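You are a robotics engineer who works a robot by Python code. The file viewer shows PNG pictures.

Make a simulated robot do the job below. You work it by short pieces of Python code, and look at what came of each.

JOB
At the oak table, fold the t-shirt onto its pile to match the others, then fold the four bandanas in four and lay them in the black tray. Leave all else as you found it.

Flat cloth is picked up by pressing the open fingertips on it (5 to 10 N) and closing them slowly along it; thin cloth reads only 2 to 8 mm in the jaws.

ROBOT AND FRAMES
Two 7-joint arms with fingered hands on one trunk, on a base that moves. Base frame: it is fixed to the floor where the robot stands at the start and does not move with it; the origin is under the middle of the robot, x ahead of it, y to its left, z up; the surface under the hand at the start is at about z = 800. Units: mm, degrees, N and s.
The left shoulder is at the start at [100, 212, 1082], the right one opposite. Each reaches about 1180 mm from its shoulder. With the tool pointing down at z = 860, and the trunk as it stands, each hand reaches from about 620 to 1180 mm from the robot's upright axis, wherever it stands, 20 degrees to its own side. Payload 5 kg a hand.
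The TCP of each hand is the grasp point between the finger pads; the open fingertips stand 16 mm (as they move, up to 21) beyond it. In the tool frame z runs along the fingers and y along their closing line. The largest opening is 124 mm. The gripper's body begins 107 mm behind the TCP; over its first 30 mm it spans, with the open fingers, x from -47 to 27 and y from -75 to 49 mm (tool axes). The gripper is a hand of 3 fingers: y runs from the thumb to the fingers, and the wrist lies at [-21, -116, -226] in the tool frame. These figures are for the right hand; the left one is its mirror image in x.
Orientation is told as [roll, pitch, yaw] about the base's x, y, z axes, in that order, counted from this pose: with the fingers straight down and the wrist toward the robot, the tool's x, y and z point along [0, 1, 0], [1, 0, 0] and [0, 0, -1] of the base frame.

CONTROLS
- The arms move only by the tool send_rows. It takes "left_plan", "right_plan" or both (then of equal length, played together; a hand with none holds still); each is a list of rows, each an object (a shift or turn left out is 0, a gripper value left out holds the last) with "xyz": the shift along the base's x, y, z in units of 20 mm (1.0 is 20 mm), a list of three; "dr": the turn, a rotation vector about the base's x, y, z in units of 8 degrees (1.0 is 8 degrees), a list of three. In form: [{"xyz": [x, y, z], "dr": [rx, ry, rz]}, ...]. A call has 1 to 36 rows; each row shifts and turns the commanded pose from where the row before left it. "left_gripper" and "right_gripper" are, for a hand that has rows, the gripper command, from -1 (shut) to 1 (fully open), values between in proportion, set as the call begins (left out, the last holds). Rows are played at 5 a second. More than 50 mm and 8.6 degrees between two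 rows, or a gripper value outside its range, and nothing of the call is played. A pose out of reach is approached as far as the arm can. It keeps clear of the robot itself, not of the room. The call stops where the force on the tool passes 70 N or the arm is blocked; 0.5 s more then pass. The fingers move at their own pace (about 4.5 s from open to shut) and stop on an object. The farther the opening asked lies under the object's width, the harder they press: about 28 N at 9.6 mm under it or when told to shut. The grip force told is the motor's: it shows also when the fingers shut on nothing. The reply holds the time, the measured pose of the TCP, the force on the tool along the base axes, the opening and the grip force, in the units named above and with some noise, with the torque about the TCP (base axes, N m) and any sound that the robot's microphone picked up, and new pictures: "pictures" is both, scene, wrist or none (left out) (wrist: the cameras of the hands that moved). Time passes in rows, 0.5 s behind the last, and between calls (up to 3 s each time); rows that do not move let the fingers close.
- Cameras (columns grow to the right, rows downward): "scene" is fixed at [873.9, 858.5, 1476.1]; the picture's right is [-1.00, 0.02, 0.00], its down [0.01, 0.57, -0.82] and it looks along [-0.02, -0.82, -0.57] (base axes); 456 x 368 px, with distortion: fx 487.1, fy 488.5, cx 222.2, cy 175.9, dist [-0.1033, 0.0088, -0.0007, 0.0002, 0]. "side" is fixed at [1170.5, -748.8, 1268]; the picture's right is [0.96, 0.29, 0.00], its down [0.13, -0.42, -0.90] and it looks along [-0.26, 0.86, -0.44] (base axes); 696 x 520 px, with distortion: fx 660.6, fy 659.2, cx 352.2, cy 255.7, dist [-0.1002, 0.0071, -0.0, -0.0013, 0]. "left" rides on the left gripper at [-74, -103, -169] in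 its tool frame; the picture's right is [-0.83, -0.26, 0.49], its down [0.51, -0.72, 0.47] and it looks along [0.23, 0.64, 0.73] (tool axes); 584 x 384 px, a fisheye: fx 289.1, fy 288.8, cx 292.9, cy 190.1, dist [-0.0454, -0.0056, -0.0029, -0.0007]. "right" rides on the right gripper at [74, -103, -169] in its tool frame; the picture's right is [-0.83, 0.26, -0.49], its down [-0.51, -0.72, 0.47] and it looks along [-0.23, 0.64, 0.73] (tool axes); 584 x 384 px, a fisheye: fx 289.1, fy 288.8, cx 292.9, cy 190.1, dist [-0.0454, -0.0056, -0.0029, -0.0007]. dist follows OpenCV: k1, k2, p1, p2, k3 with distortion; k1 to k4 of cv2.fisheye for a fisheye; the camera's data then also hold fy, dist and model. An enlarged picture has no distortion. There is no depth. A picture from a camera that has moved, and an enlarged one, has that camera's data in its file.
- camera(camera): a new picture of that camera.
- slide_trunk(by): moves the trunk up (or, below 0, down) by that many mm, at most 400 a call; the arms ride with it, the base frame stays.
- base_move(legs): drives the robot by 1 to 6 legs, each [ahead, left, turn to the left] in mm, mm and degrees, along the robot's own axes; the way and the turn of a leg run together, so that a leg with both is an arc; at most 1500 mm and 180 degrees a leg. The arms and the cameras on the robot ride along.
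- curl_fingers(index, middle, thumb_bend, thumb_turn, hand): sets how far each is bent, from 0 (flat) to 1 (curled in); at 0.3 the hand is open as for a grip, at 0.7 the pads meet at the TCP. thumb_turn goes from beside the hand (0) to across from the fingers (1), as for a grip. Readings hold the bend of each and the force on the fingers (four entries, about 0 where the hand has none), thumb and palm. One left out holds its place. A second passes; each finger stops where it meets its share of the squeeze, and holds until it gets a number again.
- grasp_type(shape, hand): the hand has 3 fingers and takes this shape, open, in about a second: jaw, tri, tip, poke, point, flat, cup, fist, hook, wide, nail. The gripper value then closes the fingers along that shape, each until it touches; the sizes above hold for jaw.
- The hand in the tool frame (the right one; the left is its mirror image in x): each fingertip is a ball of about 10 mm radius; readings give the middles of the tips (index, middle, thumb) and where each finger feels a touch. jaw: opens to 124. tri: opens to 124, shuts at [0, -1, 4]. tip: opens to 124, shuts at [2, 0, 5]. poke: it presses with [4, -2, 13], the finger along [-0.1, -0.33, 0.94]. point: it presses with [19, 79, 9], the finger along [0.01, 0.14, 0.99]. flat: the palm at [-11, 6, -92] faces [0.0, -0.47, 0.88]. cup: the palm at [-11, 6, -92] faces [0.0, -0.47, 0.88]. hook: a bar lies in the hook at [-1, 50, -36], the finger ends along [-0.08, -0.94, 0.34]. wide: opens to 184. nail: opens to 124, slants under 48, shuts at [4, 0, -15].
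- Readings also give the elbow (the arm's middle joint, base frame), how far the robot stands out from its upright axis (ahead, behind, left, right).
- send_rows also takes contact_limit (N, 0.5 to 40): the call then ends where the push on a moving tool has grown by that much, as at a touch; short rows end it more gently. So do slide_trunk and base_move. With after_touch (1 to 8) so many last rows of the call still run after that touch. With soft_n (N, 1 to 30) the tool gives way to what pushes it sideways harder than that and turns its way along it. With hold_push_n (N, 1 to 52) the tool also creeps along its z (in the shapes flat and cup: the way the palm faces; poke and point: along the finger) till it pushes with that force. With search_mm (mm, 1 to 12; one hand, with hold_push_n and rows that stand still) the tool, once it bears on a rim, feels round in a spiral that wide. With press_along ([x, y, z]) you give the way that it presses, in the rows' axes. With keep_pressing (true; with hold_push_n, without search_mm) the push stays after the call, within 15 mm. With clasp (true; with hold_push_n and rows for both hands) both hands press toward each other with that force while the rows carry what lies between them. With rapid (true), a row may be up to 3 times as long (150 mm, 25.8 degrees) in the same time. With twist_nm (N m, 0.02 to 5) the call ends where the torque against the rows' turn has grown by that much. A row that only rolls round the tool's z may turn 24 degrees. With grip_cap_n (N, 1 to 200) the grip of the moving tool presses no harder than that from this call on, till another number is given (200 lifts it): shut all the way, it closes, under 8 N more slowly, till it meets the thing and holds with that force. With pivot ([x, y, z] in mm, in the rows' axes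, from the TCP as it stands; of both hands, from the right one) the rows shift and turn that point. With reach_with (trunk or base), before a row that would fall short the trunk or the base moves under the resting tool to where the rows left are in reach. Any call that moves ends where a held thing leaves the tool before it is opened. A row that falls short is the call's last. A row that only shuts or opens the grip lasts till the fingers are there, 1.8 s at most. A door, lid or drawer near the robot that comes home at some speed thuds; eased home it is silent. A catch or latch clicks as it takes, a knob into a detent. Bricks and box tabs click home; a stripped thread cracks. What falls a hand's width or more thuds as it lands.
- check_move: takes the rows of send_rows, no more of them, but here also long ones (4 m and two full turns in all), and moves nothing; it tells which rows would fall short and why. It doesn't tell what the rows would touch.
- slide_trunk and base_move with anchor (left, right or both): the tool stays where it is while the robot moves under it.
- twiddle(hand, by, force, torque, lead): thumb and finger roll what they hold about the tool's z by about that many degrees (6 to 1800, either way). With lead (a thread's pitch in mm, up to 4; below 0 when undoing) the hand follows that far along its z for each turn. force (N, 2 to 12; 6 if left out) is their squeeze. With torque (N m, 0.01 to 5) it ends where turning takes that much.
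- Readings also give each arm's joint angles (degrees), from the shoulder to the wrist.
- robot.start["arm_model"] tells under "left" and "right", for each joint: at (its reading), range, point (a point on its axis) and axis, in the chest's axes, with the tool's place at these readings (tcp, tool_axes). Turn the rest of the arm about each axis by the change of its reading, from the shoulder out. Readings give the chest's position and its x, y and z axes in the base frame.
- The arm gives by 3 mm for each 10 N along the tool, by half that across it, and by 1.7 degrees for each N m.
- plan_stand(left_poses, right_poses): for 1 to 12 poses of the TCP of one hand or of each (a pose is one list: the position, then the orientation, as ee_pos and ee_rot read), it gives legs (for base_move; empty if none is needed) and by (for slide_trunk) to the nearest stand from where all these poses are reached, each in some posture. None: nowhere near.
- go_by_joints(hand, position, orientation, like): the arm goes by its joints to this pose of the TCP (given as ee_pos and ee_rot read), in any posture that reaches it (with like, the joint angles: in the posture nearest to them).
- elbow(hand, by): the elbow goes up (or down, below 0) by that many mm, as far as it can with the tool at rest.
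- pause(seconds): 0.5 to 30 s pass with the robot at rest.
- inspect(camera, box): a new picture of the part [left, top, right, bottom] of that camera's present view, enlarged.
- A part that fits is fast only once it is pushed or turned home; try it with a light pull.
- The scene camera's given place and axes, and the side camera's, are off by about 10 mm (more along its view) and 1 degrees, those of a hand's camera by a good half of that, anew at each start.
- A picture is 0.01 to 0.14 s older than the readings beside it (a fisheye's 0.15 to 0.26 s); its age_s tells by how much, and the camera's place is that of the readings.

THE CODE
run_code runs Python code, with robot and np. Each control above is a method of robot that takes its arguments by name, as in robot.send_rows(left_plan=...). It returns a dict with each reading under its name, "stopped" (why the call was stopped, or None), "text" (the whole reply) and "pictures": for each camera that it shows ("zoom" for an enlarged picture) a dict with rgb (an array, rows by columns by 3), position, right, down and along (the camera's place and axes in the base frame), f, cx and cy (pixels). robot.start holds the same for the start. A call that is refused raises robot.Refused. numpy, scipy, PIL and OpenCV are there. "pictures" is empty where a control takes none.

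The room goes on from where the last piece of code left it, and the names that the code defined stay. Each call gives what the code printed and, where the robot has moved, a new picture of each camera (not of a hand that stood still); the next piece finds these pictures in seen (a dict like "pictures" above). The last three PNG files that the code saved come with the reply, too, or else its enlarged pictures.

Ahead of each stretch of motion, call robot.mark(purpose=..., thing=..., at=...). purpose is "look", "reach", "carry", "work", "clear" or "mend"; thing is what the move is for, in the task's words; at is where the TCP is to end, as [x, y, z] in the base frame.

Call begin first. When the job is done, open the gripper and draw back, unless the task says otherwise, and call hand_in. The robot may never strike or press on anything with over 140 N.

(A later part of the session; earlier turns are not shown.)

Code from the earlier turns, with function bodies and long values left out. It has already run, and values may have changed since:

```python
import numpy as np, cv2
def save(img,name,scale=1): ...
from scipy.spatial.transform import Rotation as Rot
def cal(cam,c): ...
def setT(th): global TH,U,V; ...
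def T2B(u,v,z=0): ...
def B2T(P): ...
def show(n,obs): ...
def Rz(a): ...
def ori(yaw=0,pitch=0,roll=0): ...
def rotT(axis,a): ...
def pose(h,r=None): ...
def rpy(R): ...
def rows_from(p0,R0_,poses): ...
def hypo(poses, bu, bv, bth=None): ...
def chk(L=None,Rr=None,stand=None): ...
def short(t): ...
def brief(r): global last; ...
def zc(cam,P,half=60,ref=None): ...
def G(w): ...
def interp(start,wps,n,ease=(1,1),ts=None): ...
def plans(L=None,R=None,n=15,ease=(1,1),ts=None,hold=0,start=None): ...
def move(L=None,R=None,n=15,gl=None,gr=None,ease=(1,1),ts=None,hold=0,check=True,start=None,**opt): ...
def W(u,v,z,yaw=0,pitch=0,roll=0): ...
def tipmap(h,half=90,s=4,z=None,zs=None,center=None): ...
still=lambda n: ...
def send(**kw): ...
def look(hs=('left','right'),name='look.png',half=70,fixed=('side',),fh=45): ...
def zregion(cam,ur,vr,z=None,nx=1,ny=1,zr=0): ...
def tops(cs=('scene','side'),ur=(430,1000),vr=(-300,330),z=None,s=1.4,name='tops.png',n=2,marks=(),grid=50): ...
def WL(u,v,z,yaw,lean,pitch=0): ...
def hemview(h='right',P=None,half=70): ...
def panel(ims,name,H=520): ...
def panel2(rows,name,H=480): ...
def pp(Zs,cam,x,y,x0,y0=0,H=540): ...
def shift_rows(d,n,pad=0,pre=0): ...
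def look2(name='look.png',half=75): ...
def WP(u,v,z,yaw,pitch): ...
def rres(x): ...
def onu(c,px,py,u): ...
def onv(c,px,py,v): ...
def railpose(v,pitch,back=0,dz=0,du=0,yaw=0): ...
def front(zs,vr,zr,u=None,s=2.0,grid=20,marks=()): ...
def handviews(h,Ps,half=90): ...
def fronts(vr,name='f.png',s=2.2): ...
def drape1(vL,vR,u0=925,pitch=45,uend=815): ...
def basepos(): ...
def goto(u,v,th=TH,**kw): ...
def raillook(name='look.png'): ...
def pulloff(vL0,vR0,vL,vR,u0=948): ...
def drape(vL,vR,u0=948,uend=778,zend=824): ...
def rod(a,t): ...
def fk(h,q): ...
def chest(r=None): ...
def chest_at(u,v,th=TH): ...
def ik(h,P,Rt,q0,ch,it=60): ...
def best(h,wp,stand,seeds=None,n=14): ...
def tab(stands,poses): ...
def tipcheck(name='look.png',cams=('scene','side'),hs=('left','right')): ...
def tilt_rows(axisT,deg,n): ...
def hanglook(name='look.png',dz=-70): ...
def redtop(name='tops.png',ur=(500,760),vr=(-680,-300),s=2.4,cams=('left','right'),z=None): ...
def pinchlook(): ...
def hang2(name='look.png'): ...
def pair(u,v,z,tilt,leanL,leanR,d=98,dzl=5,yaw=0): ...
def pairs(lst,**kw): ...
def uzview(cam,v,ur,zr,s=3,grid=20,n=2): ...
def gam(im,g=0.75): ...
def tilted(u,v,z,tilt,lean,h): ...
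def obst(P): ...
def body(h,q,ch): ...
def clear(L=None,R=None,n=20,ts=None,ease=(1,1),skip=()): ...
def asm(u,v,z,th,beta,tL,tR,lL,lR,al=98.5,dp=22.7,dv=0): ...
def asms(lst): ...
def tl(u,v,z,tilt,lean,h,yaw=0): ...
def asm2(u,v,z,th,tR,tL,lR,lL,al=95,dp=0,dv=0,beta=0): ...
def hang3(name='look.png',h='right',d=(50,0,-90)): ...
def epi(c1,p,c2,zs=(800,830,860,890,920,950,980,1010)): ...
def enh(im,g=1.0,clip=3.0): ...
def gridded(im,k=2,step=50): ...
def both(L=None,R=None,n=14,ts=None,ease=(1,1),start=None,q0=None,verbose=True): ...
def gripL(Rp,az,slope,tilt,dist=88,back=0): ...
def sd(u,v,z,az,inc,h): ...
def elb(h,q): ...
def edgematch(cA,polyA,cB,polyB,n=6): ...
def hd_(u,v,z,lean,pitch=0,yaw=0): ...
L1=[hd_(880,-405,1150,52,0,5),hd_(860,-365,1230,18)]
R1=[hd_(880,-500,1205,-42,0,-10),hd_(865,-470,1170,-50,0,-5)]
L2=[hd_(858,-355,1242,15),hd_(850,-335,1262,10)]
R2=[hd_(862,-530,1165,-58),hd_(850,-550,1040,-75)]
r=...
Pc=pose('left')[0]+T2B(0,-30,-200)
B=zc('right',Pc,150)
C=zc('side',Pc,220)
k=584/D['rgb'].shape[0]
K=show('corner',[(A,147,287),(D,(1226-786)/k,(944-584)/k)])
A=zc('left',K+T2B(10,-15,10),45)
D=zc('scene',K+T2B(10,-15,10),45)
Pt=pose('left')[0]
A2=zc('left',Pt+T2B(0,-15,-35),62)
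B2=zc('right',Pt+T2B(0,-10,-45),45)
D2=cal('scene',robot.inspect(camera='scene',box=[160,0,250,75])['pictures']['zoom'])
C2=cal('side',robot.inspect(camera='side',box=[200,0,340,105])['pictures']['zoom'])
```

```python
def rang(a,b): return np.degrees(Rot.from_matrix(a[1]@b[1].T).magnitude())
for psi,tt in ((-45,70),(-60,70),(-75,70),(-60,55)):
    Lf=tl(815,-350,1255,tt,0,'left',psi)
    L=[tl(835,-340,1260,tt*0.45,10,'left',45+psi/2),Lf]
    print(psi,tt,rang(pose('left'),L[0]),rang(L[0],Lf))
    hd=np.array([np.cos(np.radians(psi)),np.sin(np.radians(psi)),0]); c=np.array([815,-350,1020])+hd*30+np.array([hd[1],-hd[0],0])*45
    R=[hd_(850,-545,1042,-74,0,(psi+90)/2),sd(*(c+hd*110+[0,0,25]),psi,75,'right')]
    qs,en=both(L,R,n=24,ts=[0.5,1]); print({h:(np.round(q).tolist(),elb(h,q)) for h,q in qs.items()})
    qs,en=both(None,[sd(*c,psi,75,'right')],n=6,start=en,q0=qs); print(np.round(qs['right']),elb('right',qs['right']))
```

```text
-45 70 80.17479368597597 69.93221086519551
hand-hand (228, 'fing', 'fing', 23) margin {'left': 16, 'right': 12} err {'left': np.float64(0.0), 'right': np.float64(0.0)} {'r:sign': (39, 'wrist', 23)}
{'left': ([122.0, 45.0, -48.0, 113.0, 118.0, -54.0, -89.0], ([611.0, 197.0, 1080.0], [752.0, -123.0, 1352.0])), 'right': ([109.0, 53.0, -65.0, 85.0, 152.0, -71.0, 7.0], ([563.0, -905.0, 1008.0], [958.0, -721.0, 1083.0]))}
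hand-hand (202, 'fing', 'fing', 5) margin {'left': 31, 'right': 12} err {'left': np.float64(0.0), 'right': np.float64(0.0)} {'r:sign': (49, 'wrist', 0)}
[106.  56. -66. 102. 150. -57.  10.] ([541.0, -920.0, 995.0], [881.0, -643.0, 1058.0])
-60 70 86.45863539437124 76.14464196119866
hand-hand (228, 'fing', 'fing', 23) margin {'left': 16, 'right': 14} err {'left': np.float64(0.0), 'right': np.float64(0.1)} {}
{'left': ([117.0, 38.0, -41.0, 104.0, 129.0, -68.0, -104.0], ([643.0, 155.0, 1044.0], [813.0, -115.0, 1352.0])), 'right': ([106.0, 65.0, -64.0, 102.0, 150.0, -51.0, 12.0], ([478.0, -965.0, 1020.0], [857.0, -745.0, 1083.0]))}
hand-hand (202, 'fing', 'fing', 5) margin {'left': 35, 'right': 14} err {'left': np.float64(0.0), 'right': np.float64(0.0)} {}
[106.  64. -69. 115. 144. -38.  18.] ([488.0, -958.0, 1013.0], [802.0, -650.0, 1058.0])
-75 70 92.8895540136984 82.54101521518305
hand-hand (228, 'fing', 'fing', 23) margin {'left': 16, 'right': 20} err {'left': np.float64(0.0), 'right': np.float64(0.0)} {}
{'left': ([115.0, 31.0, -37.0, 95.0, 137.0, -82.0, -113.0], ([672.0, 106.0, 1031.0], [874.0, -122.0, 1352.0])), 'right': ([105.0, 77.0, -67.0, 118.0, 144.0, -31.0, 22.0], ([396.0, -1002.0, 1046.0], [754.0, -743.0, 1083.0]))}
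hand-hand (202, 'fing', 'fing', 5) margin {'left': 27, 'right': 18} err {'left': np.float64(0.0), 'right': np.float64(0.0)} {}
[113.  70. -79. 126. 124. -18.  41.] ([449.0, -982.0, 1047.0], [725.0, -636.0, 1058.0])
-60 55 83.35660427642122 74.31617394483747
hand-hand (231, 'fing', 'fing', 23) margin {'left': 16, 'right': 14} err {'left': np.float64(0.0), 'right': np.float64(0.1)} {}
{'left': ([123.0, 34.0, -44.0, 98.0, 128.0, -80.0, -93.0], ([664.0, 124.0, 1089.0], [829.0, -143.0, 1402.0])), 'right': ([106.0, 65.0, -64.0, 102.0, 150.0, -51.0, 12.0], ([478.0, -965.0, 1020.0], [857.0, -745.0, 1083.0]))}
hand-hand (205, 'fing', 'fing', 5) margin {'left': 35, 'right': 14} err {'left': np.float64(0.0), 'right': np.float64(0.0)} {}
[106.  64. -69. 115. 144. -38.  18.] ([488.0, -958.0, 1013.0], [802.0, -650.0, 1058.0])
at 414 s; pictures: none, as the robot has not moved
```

```python
psi,tt=-60,70
L=[tl(835,-342,1260,tt*0.45,10,'left',45+psi/2),tl(820,-355,1258,tt,0,'left',psi)]
robot.mark(purpose='mend',thing='blue bandana: turn its next corner to the right hand',at=L[-1][0].tolist())
r=move(L,None,n=27,hold=5)
Pc=pose('left')[0]+T2B(0,-10,-200)
D=zc('scene',Pc,95); B=zc('right',Pc,150); C=zc('side',Pc,220)
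try: A=zc('left',Pc,130)
except Exception as e: A=B; print(e)
panel2([[A['rgb'],B['rgb']],[C['rgb'],D['rgb']]],'look.png',H=584)
```

```text
>> ["left joints allow a turn about the tool's z of: [110.0, -110.0]"]
t=420.4 stopped=None base=[227.8, -290.4, 13.4] chest=[306.2, -272.0, 1095.4]
 left: T=[819.7, -355.3, 1258.2] rpyT=[69.8, 0.0, -150.1] F=[-2.2, -0.4, 1.0] w=0.0 grip=27.6 ff=[0.0, 0.1, 0.0, 0.0, 0.0, 0.0] elbowT=[649.0, 147.0, 1046.0] q=[116.9, 36.5, -40.4, 103.3, 128.6, -68.2, -103.5]
    tips=[[-9.6, 4.2, 5.4], [15.7, 2.0, 4.1], [2.9, -6.6, 2.7]] tipsT=[[816.9, -358.9, 1247.3], [822.6, -364.3, 1271.5], [827.2, -355.0, 1260.0]]
 right: T=[850.0, -550.9, 1040.3] rpyT=[74.9, -0.2, 0.0] F=[0.0, -0.3, 0.2] w=45.9 grip=0.0 ff=[0.0, 0.0, 0.0, 0.0, 0.1, 0.0] elbowT=[361.0, -1012.0, 1062.0] q=[107.8, 81.4, -70.6, 118.8, 133.7, -20.4, 33.7]
    tips=[[8.5, 32.8, 4.9], [-14.7, 33.4, 4.7], [0.5, -34.2, 3.0]] tipsT=[[882.7, -543.9, 1047.3], [883.4, -550.2, 1025.0], [815.8, -547.8, 1039.9]]
at 421 s; pictures: scene, left, side, look.png
```

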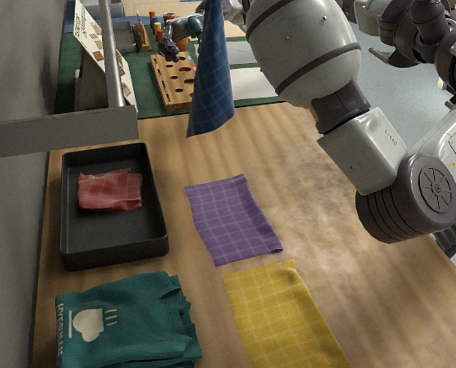

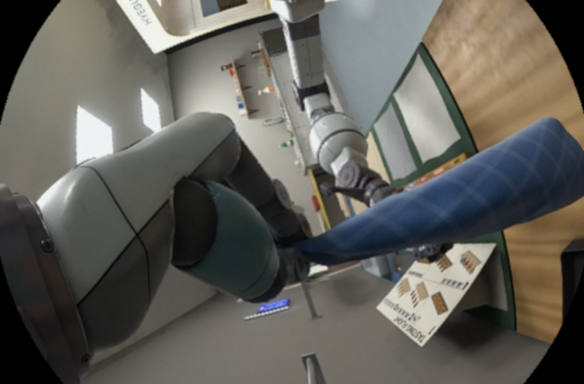

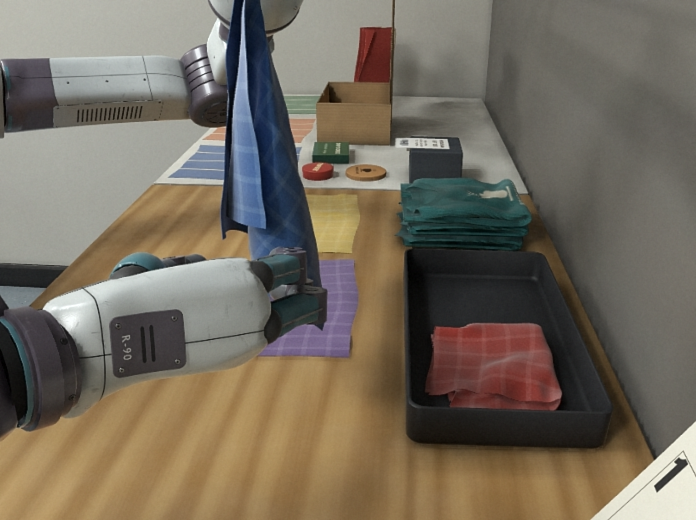

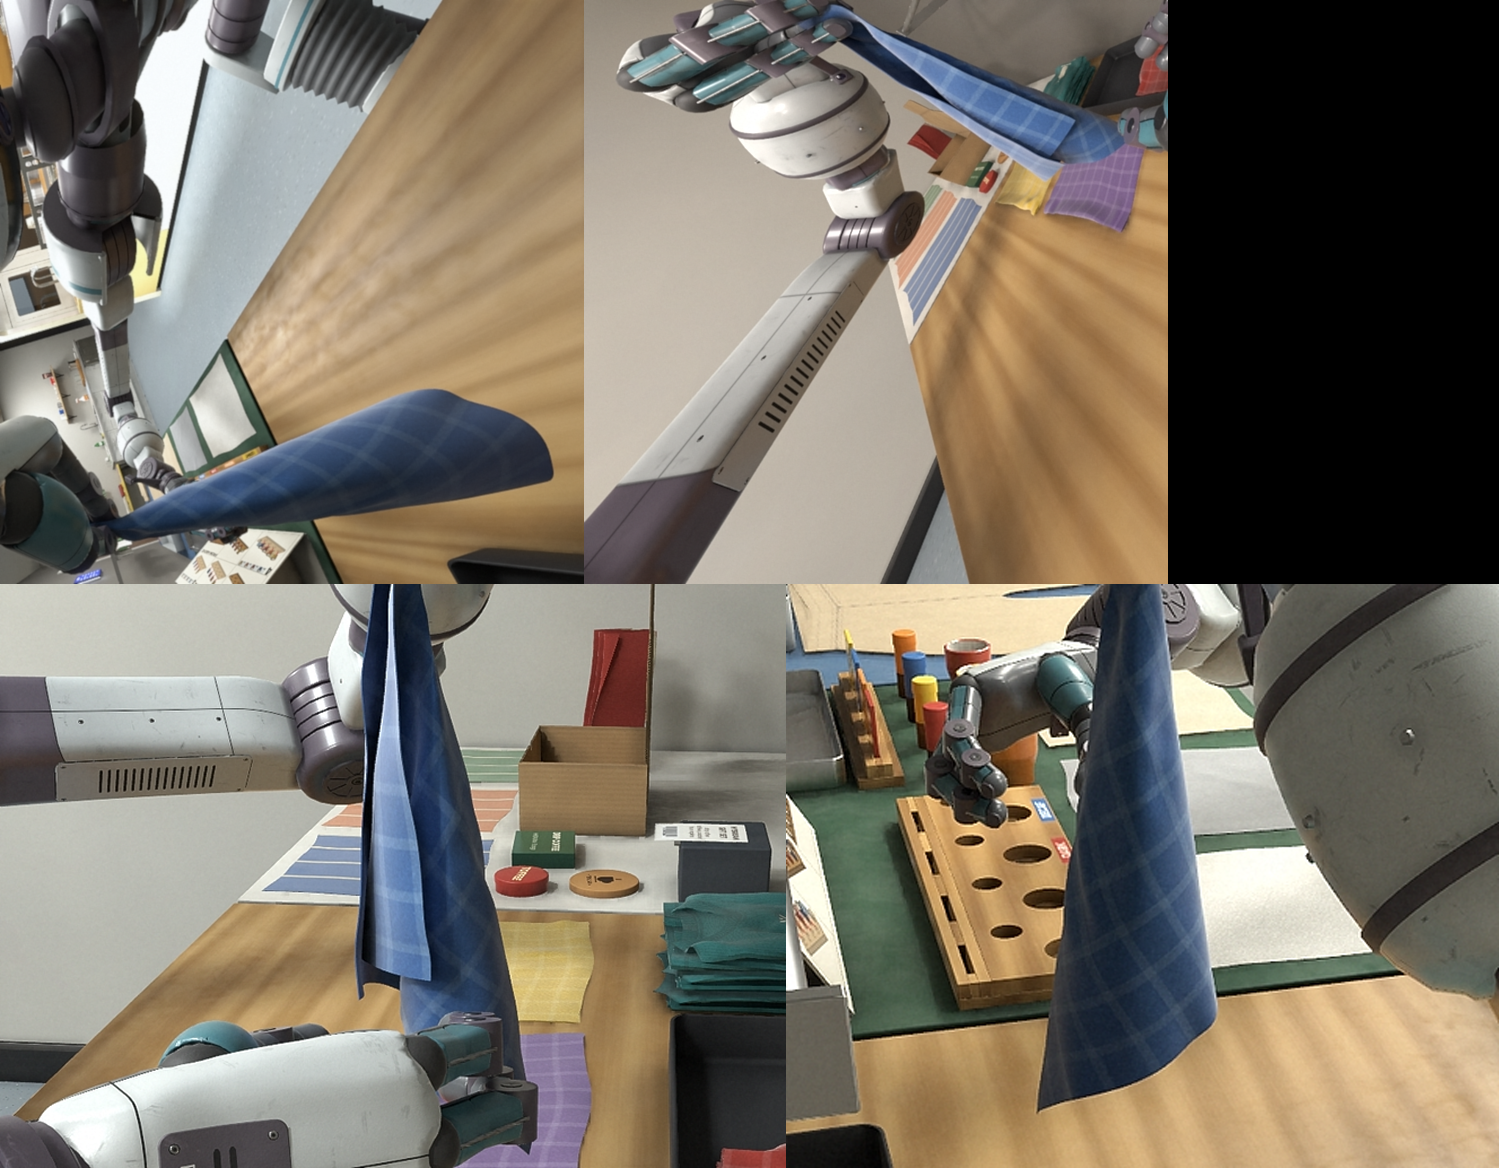

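```python
kC=584/C['rgb'].shape[0]
K=show('corner',[(B,1058-584,168),(C,361/kC,(998-584)/kC)])
K2=show('corner2',[(B,1077-584,123),(C,430/kC,(980-584)/kC)])
B=zc('right',K+T2B(8,0,20),36); C=zc('side',K+T2B(8,0,20),62)
save(gridded(enh(B['rgb'],clip=2),1.8),'b.png'); save(gridded(enh(C['rgb'],clip=2),1.8),'c.png')
Pt=pose('left')[0]; B2=zc('right',Pt+T2B(0,0,-60),65); save(gridded(enh(B2['rgb'],clip=2),1.8),'a.png')
```

```text
corner [ 795.8 -387.1  994.2] [0.7 0.7]
corner2 [ 842.2 -410.9 1012.6] [4. 4.]
at 423 s; pictures: b.png, c.png, a.png
```

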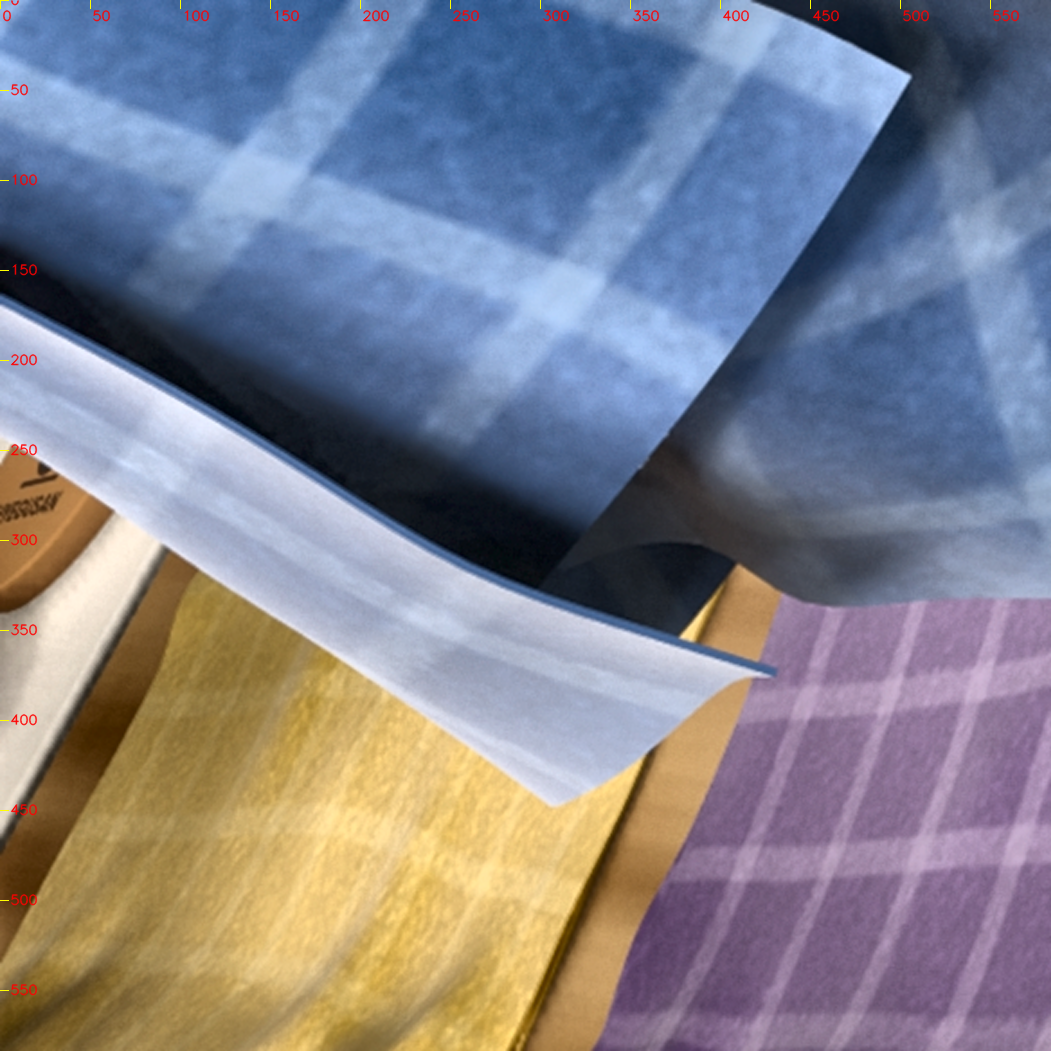

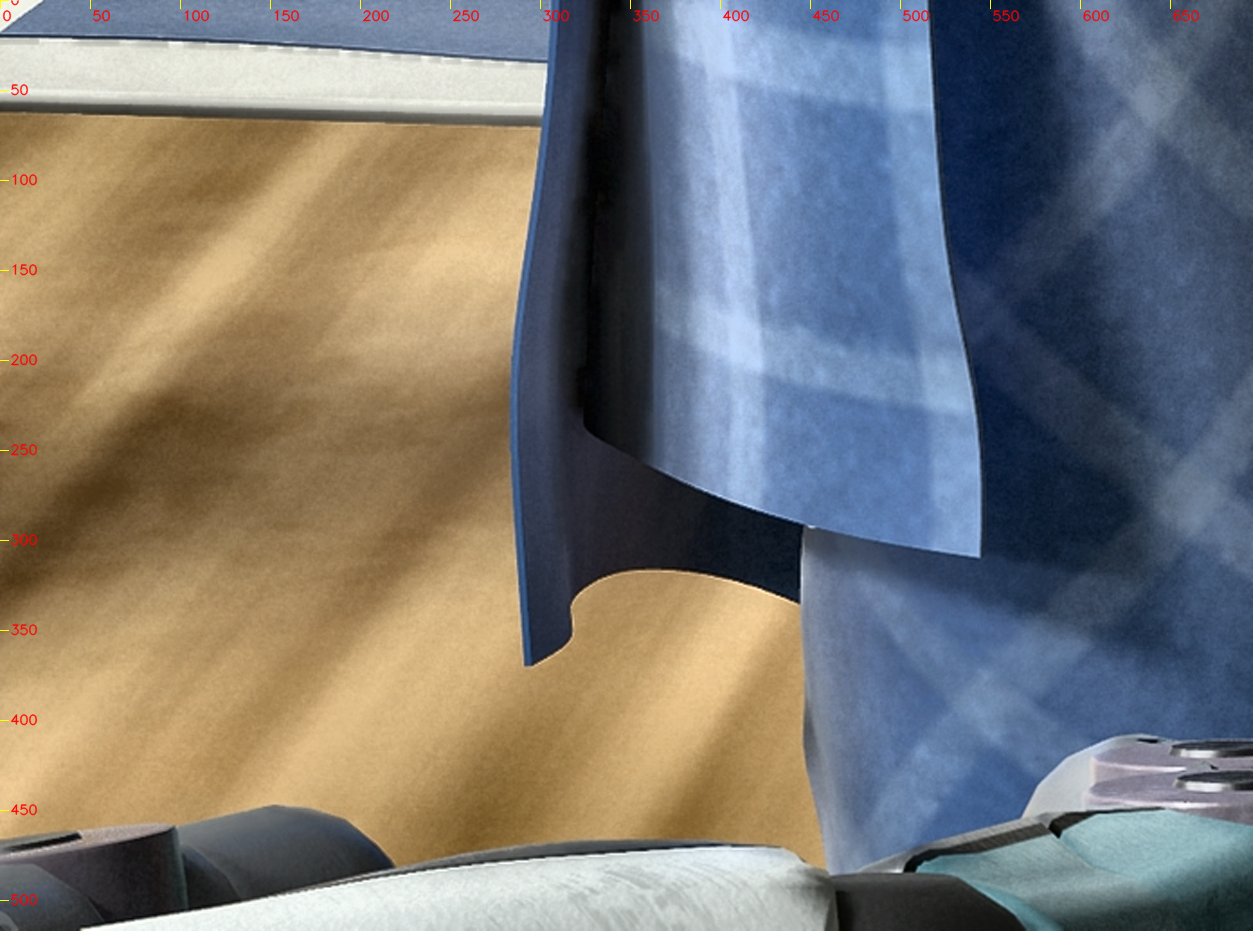

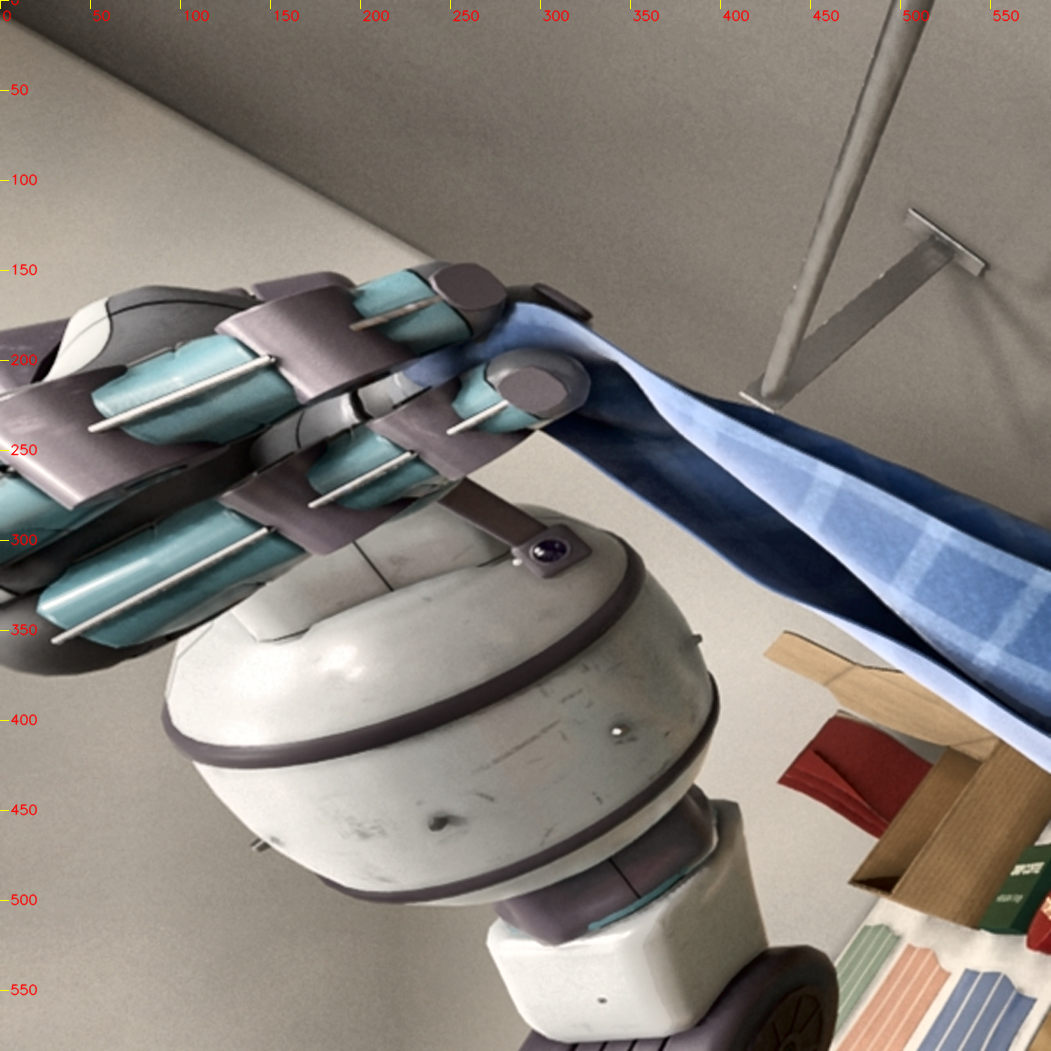

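```python
K=show('corner',[(B,432,373),(C,293,370)])
K2=show('corner2',[(B,506,42),(C,545,310)])
print('held edge'); edgematch(B,[(370,355),(300,333),(230,297),(150,247),(60,196)],C,[(293,370),(288,310),(285,245),(287,185),(295,130),(302,80),(307,0)])
print('bottom edge'); edgematch(B,[(412,378),(390,395),(350,422),(308,448)],C,[(293,370),(308,363),(318,352),(317,338),(328,325),(350,317),(380,318),(415,325),(445,335)])
print('other flap bottom'); edgematch(B,[(470,100),(430,160),(390,215),(350,268),(320,300),(300,322)],C,[(545,310),(500,302),(450,292),(400,277),(360,258),(330,242),(324,232)])
```

```text
corner [ 795.  -403.7  998.3] [1.5 1.5]
corner2 [ 843.3 -411.8 1015. ] [1.7 1.7]
held edge
(370, 355) [290. 329.] [ 794.1 -398.8 1005.8] [0. 0.]
(300, 333) [286. 263.] [ 793.2 -394.6 1016.9] [0. 0.]
(230, 297) [287. 193.] [ 793.8 -392.1 1029.5] [0. 0.]
(150, 247) [298. 109.] [ 795.8 -387.5 1043.7] [0. 0.]
(60, 196) [306.  19.] [ 797.4 -383.  1059.1] [0.1 0.1]
bottom edge
(412, 378) [293. 370.] [ 793.9 -398.6  997.3] [0.3 0.3]
(390, 395) [301. 366.] [ 792.2 -387.   993.2] [0. 0.]
(350, 422) [318. 349.] [ 789.3 -365.2  987. ] [0. 0.]
(308, 448) [326. 328.] [ 785.5 -345.5  982.7] [0. 0.]
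other flap bottom
(470, 100) [545. 310.] [ 838.7 -390.4 1005.9] [1.6 1.6]
(430, 160) [545. 310.] [ 833.4 -365.5  995.5] [1.1 1.1]
(390, 215) [545. 310.] [ 827.8 -339.4  984.9] [0.4 0.4]
(350, 268) [471. 296.] [ 814.8 -345.7  990.5] [0. 0.]
(320, 300) [403. 278.] [ 805.2 -359.4  999.8] [0. 0.]
(300, 322) [384. 269.] [ 801.  -357.1 1000.4] [0. 0.]
at 423 s; pictures: none, as the robot has not moved
```

```python
R=[hd_(800,-470,1026,-76,0,-3),hd_(792.5,-420,1016,-77,0,-5),hd_(792.5,-390,1011,-77,0,-5)]
both(None,R,n=11)
robot.mark(purpose='reach',thing='blue bandana: second corner',at=R[-1][0].tolist())
r=move(None,R,n=11,ts=[0.45,0.75,1],gr=24,hold=2)
Pc=pose('right')[0]
B=zc('right',Pc,55); C=zc('side',Pc,70); D=zc('scene',Pc,32)
panel2([[B['rgb'],C['rgb'],D['rgb']]],'look.png',H=520)
```

```text
hand-hand (204, 'fing', 'cam', 10) margin {'left': 35, 'right': 7} err {'left': np.float64(0.0), 'right': np.float64(0.0)} {}
>> ["right joints allow a turn about the tool's z of: [150.0, -360.0]"]
t=425.5 stopped=None base=[227.8, -290.5, 13.4] chest=[306.1, -272.2, 1096.3]
 left: T=[819.7, -355.3, 1258.2] rpyT=[69.8, 0.0, -150.1] F=[-2.3, -0.4, 0.9] w=0.0 grip=28.0 ff=[0.1, 0.0, 0.0, 0.0, 0.0, 0.0] elbowT=[648.0, 147.0, 1046.0] q=[116.8, 36.5, -40.4, 103.4, 128.6, -68.2, -103.5]
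    tips=[[-9.6, 4.2, 5.4], [15.7, 2.0, 4.1], [2.9, -6.6, 2.7]] tipsT=[[816.9, -358.9, 1247.3], [822.6, -364.3, 1271.5], [827.2, -355.0, 1260.0]]
 right: T=[792.8, -390.5, 1010.4] rpyT=[76.8, 0.2, -4.9] F=[0.0, -0.3, 0.4] w=24.5 grip=0.1 ff=[0.0, 0.1, 0.0, 0.0, 0.0, 0.0] elbowT=[433.0, -985.0, 1013.0] q=[100.2, 70.7, -67.8, 136.3, 34.5, -22.2, 130.9]
    tips=[[8.1, 21.1, 5.3], [-15.3, 21.9, 4.4], [-0.1, -23.0, 3.1]] tipsT=[[814.5, -385.3, 1017.0], [814.7, -391.5, 994.4], [770.2, -385.5, 1009.7]]
at 426 s; pictures: scene, right, side, look.png
```

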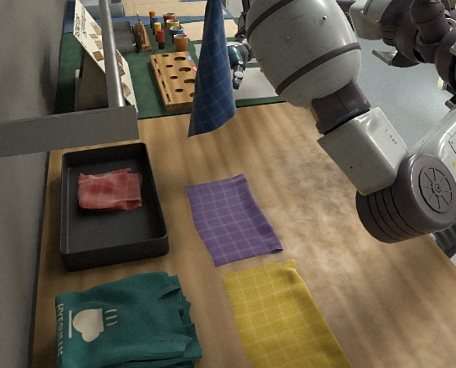

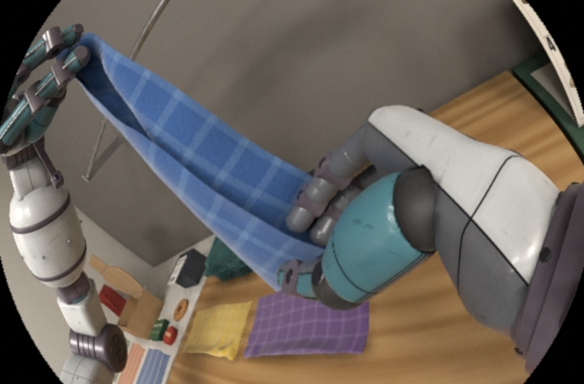

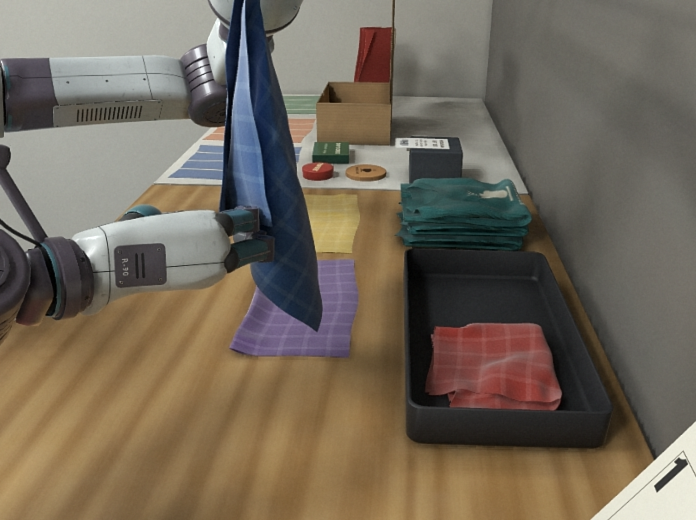

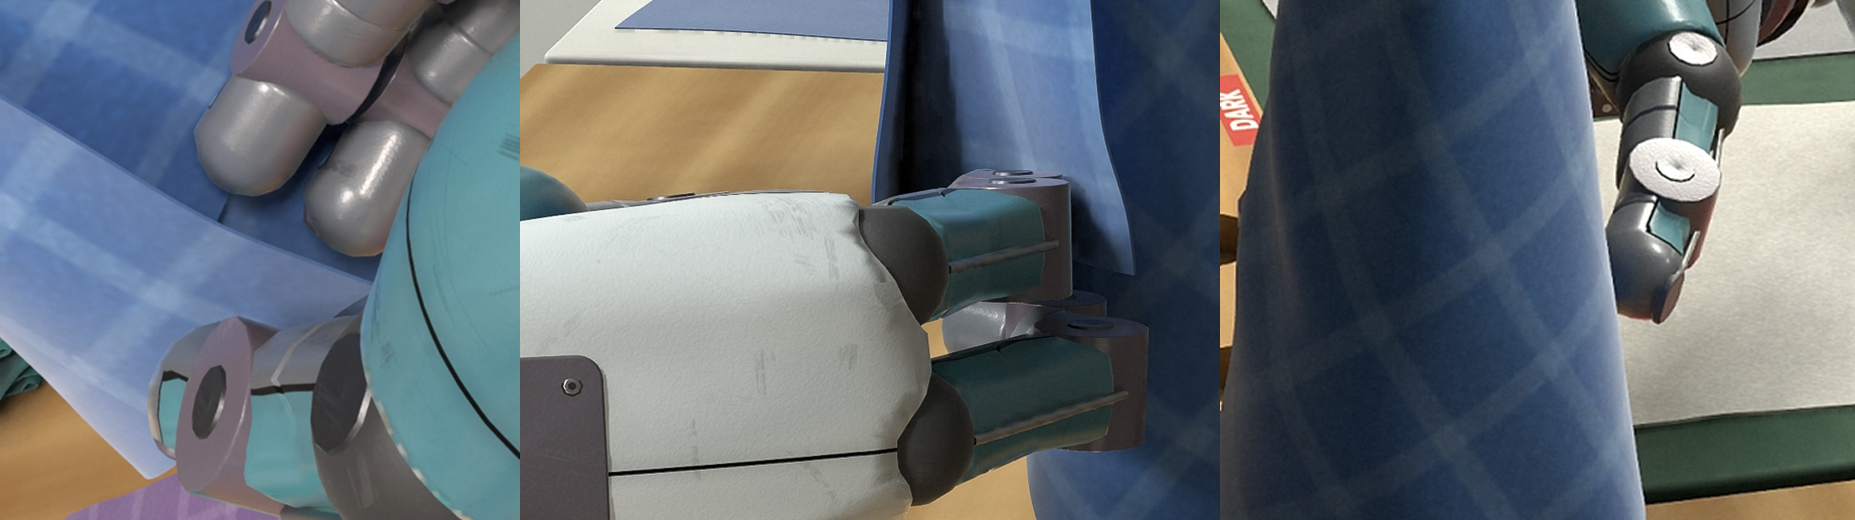

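```python
kB=520/B['rgb'].shape[0]; kC=520/C['rgb'].shape[0]
pb=[(x/kB,y/kB) for x,y in [(20,115),(90,155),(160,192),(225,222),(290,252),(360,278)]]
pc=[((x-520)/kC,y/kC) for x,y in [(890,0),(886,60),(880,110),(874,165),(873,200),(874,260),(876,320)]]
E=edgematch(B,pb,C,pc)
p,Rr=pose('right')
for e in E: print(np.round(Rr.T@(e-p),1))
```

```text
(22.46153846153846, 129.15384615384616) [365.  45.] [ 795.6 -378.5 1053.6] [0. 0.]
(101.07692307692308, 174.07692307692307) [358. 108.] [ 794.3 -382.6 1041.7] [0. 0.]
(179.69230769230768, 215.63076923076923) [352. 169.] [ 793.2 -387.1 1030.1] [0. 0.]
(252.69230769230768, 249.3230769230769) [351. 226.] [ 793.1 -391.  1019.1] [0. 0.]
(325.6923076923077, 283.0153846153846) [353. 285.] [ 793.4 -394.6 1007.6] [0.1 0.1]
(404.3076923076923, 312.2153846153846) [354. 318.] [ 793.3 -399.9  999.8] [2.7 2.7]
[44.8  1.6  1.9]
[32.3  0.7  0.6]
[19.9 -0.  -1.2]
[ 8.3  0.3 -2.4]
[-3.6  0.9 -3.3]
[-12.5   1.3  -6.7]
at 426 s; pictures: none, as the robot has not moved
```

```python
r=send(right_plan=shift_rows((0,9,-1.5),2,pad=5),right_gripper=-1)
Pc=pose('right')[0]
B=zc('right',Pc,55); C=zc('side',Pc,70); D=zc('scene',Pc,32)
panel2([[B['rgb'],C['rgb'],D['rgb']]],'look.png',H=520)
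```

```text
t=427.7 stopped=None base=[227.8, -290.4, 13.4] chest=[306.1, -272.2, 1096.3]
 left: T=[819.8, -355.3, 1258.1] rpyT=[69.8, 0.0, -150.1] F=[-2.1, -0.4, 0.6] w=0.0 grip=28.5 ff=[0.1, 0.0, 0.0, 0.0, 0.0, 0.0] elbowT=[648.0, 147.0, 1046.0] q=[116.8, 36.5, -40.4, 103.4, 128.6, -68.2, -103.5]
    tips=[[-9.6, 4.2, 5.4], [15.7, 2.0, 4.1], [2.9, -6.6, 2.7]] tipsT=[[817.0, -358.9, 1247.2], [822.7, -364.3, 1271.4], [827.3, -355.1, 1259.9]]
 right: T=[792.5, -381.1, 1008.6] rpyT=[76.8, 0.2, -4.8] F=[0.0, -0.3, 0.8] w=0.0 grip=27.7 ff=[0.1, 0.1, 0.0, 0.0, 0.0, 0.0] elbowT=[442.0, -980.0, 1006.0] q=[99.3, 69.3, -67.1, 136.5, 33.2, -23.7, 131.7]
    tips=[[11.6, 2.7, 5.3], [-15.7, 1.7, 3.7], [0.3, -8.5, 3.6]] tipsT=[[795.9, -373.5, 1018.7], [794.2, -381.2, 992.5], [784.4, -376.8, 1008.1]]
at 428 s; pictures: scene, right, side, look.png
```

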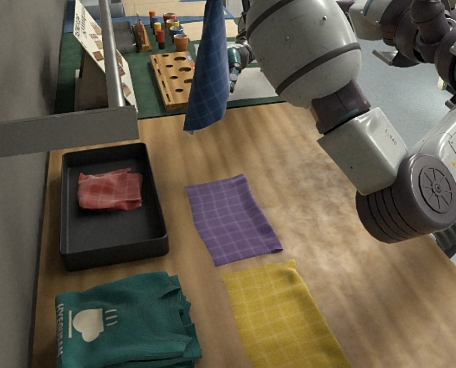

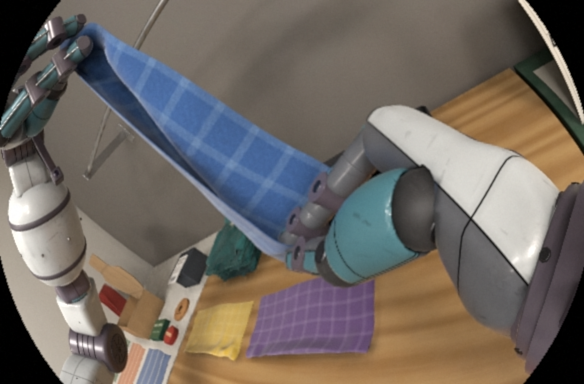

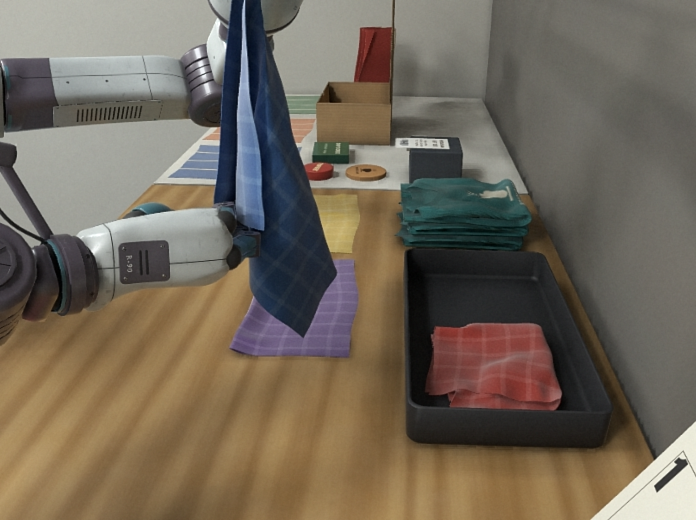

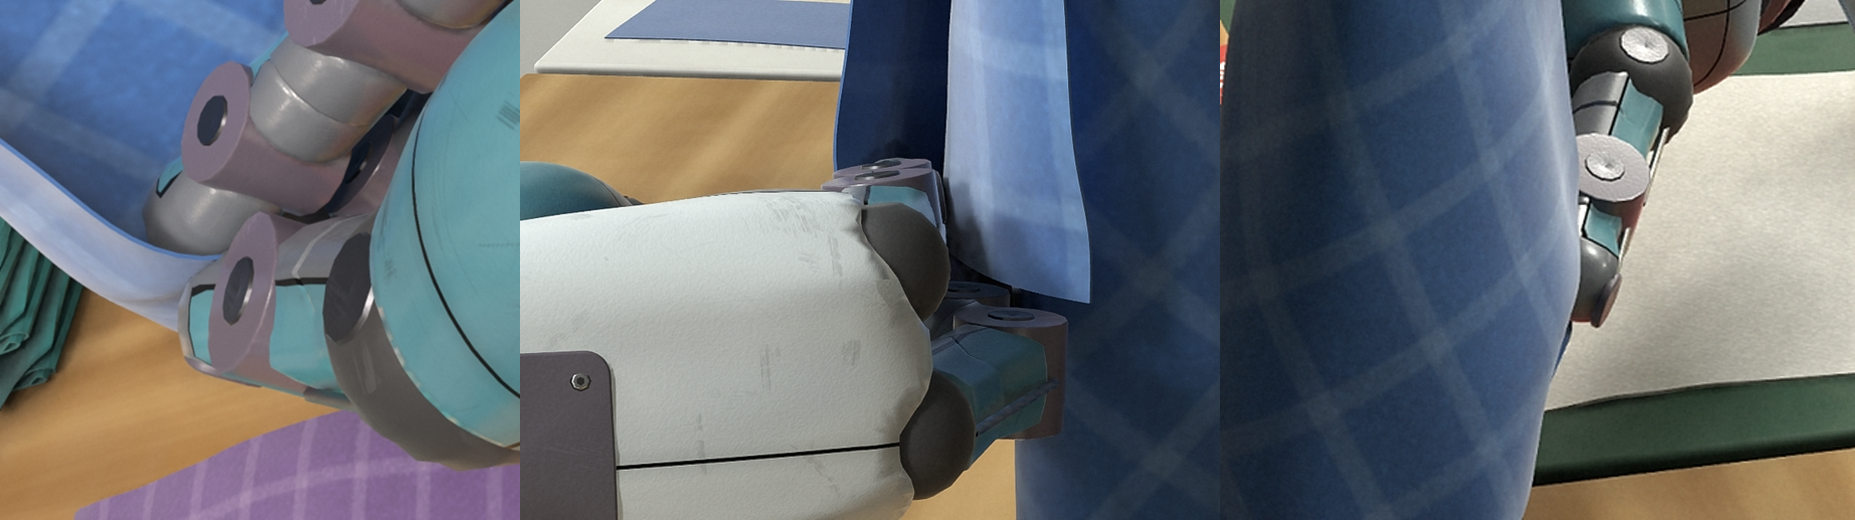

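```python
import linecache
ks=sorted([k for k in linecache.cache if k.startswith('code') and k[4:].isdigit()],key=lambda k:int(k[4:]))
print(len(ks),ks[:3],ks[-3:])
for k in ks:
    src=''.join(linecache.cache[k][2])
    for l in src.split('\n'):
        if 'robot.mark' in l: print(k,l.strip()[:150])
```

```text
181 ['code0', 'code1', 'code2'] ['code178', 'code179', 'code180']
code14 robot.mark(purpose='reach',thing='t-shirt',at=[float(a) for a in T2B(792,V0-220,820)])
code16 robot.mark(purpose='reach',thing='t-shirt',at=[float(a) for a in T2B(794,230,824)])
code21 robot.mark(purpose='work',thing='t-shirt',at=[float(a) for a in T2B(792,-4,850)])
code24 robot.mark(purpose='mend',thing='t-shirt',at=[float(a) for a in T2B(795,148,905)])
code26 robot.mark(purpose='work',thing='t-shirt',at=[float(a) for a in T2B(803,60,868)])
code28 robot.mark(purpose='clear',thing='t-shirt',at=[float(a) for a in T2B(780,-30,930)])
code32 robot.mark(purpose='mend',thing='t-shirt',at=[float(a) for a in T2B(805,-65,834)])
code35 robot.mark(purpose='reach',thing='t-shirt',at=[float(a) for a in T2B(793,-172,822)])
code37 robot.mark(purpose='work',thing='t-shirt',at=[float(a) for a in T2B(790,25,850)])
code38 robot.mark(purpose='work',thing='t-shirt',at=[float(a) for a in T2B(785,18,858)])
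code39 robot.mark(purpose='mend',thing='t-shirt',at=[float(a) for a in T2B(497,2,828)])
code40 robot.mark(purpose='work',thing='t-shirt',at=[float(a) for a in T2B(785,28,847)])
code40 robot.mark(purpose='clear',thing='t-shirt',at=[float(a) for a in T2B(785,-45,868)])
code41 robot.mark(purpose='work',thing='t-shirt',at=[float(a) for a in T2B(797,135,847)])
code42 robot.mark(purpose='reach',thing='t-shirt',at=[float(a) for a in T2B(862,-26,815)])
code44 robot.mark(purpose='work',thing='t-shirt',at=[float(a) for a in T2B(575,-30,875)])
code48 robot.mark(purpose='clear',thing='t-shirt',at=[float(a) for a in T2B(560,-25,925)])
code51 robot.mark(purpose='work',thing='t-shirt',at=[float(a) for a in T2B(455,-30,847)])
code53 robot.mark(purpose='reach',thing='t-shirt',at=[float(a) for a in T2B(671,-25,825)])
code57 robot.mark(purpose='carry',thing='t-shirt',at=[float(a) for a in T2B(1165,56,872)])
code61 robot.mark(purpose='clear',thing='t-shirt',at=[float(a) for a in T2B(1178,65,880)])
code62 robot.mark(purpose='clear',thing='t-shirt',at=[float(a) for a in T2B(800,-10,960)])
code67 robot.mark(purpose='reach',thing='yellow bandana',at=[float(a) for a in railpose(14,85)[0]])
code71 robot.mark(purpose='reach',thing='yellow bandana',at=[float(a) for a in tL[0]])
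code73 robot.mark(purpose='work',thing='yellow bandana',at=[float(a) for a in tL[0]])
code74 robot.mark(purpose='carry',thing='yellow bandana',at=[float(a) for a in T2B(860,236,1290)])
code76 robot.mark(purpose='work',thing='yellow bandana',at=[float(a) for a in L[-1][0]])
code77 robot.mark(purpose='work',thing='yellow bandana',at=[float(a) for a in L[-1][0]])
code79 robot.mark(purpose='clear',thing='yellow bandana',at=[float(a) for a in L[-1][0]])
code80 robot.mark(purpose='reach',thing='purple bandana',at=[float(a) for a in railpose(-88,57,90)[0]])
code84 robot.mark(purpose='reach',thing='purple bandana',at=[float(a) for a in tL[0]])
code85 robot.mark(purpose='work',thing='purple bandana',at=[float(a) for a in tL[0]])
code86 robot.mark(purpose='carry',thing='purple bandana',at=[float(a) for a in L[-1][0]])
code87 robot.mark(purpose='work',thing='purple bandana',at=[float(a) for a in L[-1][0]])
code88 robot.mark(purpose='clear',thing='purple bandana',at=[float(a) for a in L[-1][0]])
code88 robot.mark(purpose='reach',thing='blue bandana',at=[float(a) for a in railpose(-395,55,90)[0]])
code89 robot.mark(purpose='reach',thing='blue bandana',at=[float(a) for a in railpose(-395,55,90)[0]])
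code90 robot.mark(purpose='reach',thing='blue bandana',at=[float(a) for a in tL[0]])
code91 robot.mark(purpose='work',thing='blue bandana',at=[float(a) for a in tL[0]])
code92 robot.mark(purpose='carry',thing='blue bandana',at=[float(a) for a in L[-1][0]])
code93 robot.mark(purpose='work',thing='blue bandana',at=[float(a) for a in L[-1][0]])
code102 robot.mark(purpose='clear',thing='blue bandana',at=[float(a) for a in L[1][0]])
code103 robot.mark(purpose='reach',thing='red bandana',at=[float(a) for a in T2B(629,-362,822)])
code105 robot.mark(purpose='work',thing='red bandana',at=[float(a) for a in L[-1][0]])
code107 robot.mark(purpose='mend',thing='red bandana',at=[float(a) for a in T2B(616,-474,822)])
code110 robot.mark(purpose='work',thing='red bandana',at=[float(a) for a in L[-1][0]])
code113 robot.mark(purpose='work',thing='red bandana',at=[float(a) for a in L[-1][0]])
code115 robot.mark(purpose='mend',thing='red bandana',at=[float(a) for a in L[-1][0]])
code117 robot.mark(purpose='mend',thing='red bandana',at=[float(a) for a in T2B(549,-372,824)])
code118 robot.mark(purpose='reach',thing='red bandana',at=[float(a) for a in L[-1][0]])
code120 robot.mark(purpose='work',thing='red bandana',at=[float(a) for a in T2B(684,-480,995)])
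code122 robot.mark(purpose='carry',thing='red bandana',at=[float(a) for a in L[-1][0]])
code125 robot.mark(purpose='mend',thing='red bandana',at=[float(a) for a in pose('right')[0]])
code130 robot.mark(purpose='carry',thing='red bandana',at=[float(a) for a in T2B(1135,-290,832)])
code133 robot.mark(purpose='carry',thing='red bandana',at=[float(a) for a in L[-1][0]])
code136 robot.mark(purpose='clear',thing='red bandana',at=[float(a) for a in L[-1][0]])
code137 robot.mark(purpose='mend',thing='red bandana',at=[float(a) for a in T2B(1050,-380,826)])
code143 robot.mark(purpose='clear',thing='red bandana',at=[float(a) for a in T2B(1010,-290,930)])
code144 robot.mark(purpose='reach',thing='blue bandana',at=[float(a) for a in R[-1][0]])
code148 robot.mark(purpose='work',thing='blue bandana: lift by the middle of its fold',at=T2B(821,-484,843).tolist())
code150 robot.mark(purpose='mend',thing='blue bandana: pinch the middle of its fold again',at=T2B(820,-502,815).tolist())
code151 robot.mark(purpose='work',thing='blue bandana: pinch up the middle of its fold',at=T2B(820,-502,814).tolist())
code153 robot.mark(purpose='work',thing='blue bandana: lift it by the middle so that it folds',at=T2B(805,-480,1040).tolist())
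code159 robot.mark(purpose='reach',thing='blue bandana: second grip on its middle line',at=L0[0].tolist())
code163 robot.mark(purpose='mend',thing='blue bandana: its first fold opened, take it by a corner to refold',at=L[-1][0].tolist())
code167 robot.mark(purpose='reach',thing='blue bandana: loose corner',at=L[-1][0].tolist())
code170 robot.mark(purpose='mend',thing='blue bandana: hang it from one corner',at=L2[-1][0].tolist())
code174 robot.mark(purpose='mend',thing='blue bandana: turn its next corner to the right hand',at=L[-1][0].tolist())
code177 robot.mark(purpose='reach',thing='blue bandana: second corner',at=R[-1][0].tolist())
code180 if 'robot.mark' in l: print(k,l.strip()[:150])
at 428 s; pictures: none, as the robot has not moved
```

```python
pl0,pr0=pose('left'),pose('right')
Lmid=tl(808,-356,1205,31,10,'left',15); Lend=hd_(785,-362,1125,-3,10)
rotL=interp(pl0,[Lmid,Lend],6,ease=(0,0),ts=[0.5,1])
Lw=rotL; Rw=[]
for i,(p,_) in enumerate(rotL):
    f=(i+1)/6; a=np.radians(6+(90-6)*f); d=238 if i<5 else 241
    pT=np.array(B2T(p))+[0,0,-5]; du=-27*(1-f)
    rr=np.sqrt(d*d-du*du)
    Rw.append(hd_(pT[0]+du,pT[1]-rr*np.sin(a),pT[2]-rr*np.cos(a),-77*(1-f)-3*f,10*f,-5*(1-f)))
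ts=[(i+1)/6 for i in range(6)]
qs,en=both(Lw,Rw,n=28,ts=ts); print({h:(np.round(q).tolist(),elb(h,q)) for h,q in qs.items()})
print([round(np.linalg.norm(a[0]-[0,0,5]-b[0])) for a,b in zip(interp(pl0,Lw,28,ts=ts),interp(pr0,Rw,28,ts=ts))])
print([np.round(B2T(w[0])).tolist() for w in Rw])
print(short(robot.check_move(**plans(Lw,Rw,28,ts=ts))['text']))
```

```text
hand-hand (37, 'cam', 'cam', 27) margin {'left': 13, 'right': 8} err {'left': np.float64(0.0), 'right': np.float64(0.0)} {}
{'left': ([149.0, 29.0, -79.0, 123.0, 71.0, -102.0, 87.0], ([650.0, 84.0, 1256.0], [632.0, -353.0, 1328.0])), 'right': ([142.0, 72.0, -72.0, 130.0, 77.0, -85.0, 59.0], ([428.0, -988.0, 1145.0], [632.0, -636.0, 1321.0]))}
[246, 245, 243, 241, 240, 238, 238, 237, 237, 238, 238, 238, 238, 238, 238, 238, 238, 238, 238, 238, 238, 238, 239, 239, 240, 240, 241, 241]
[[794.0, -436.0, 1016.0], [795.0, -488.0, 1024.0], [794.0, -533.0, 1041.0], [793.0, -567.0, 1065.0], [790.0, -590.0, 1092.0], [785.0, -603.0, 1120.0]]
every row is in reach
at 430 s; pictures: scene, side
```

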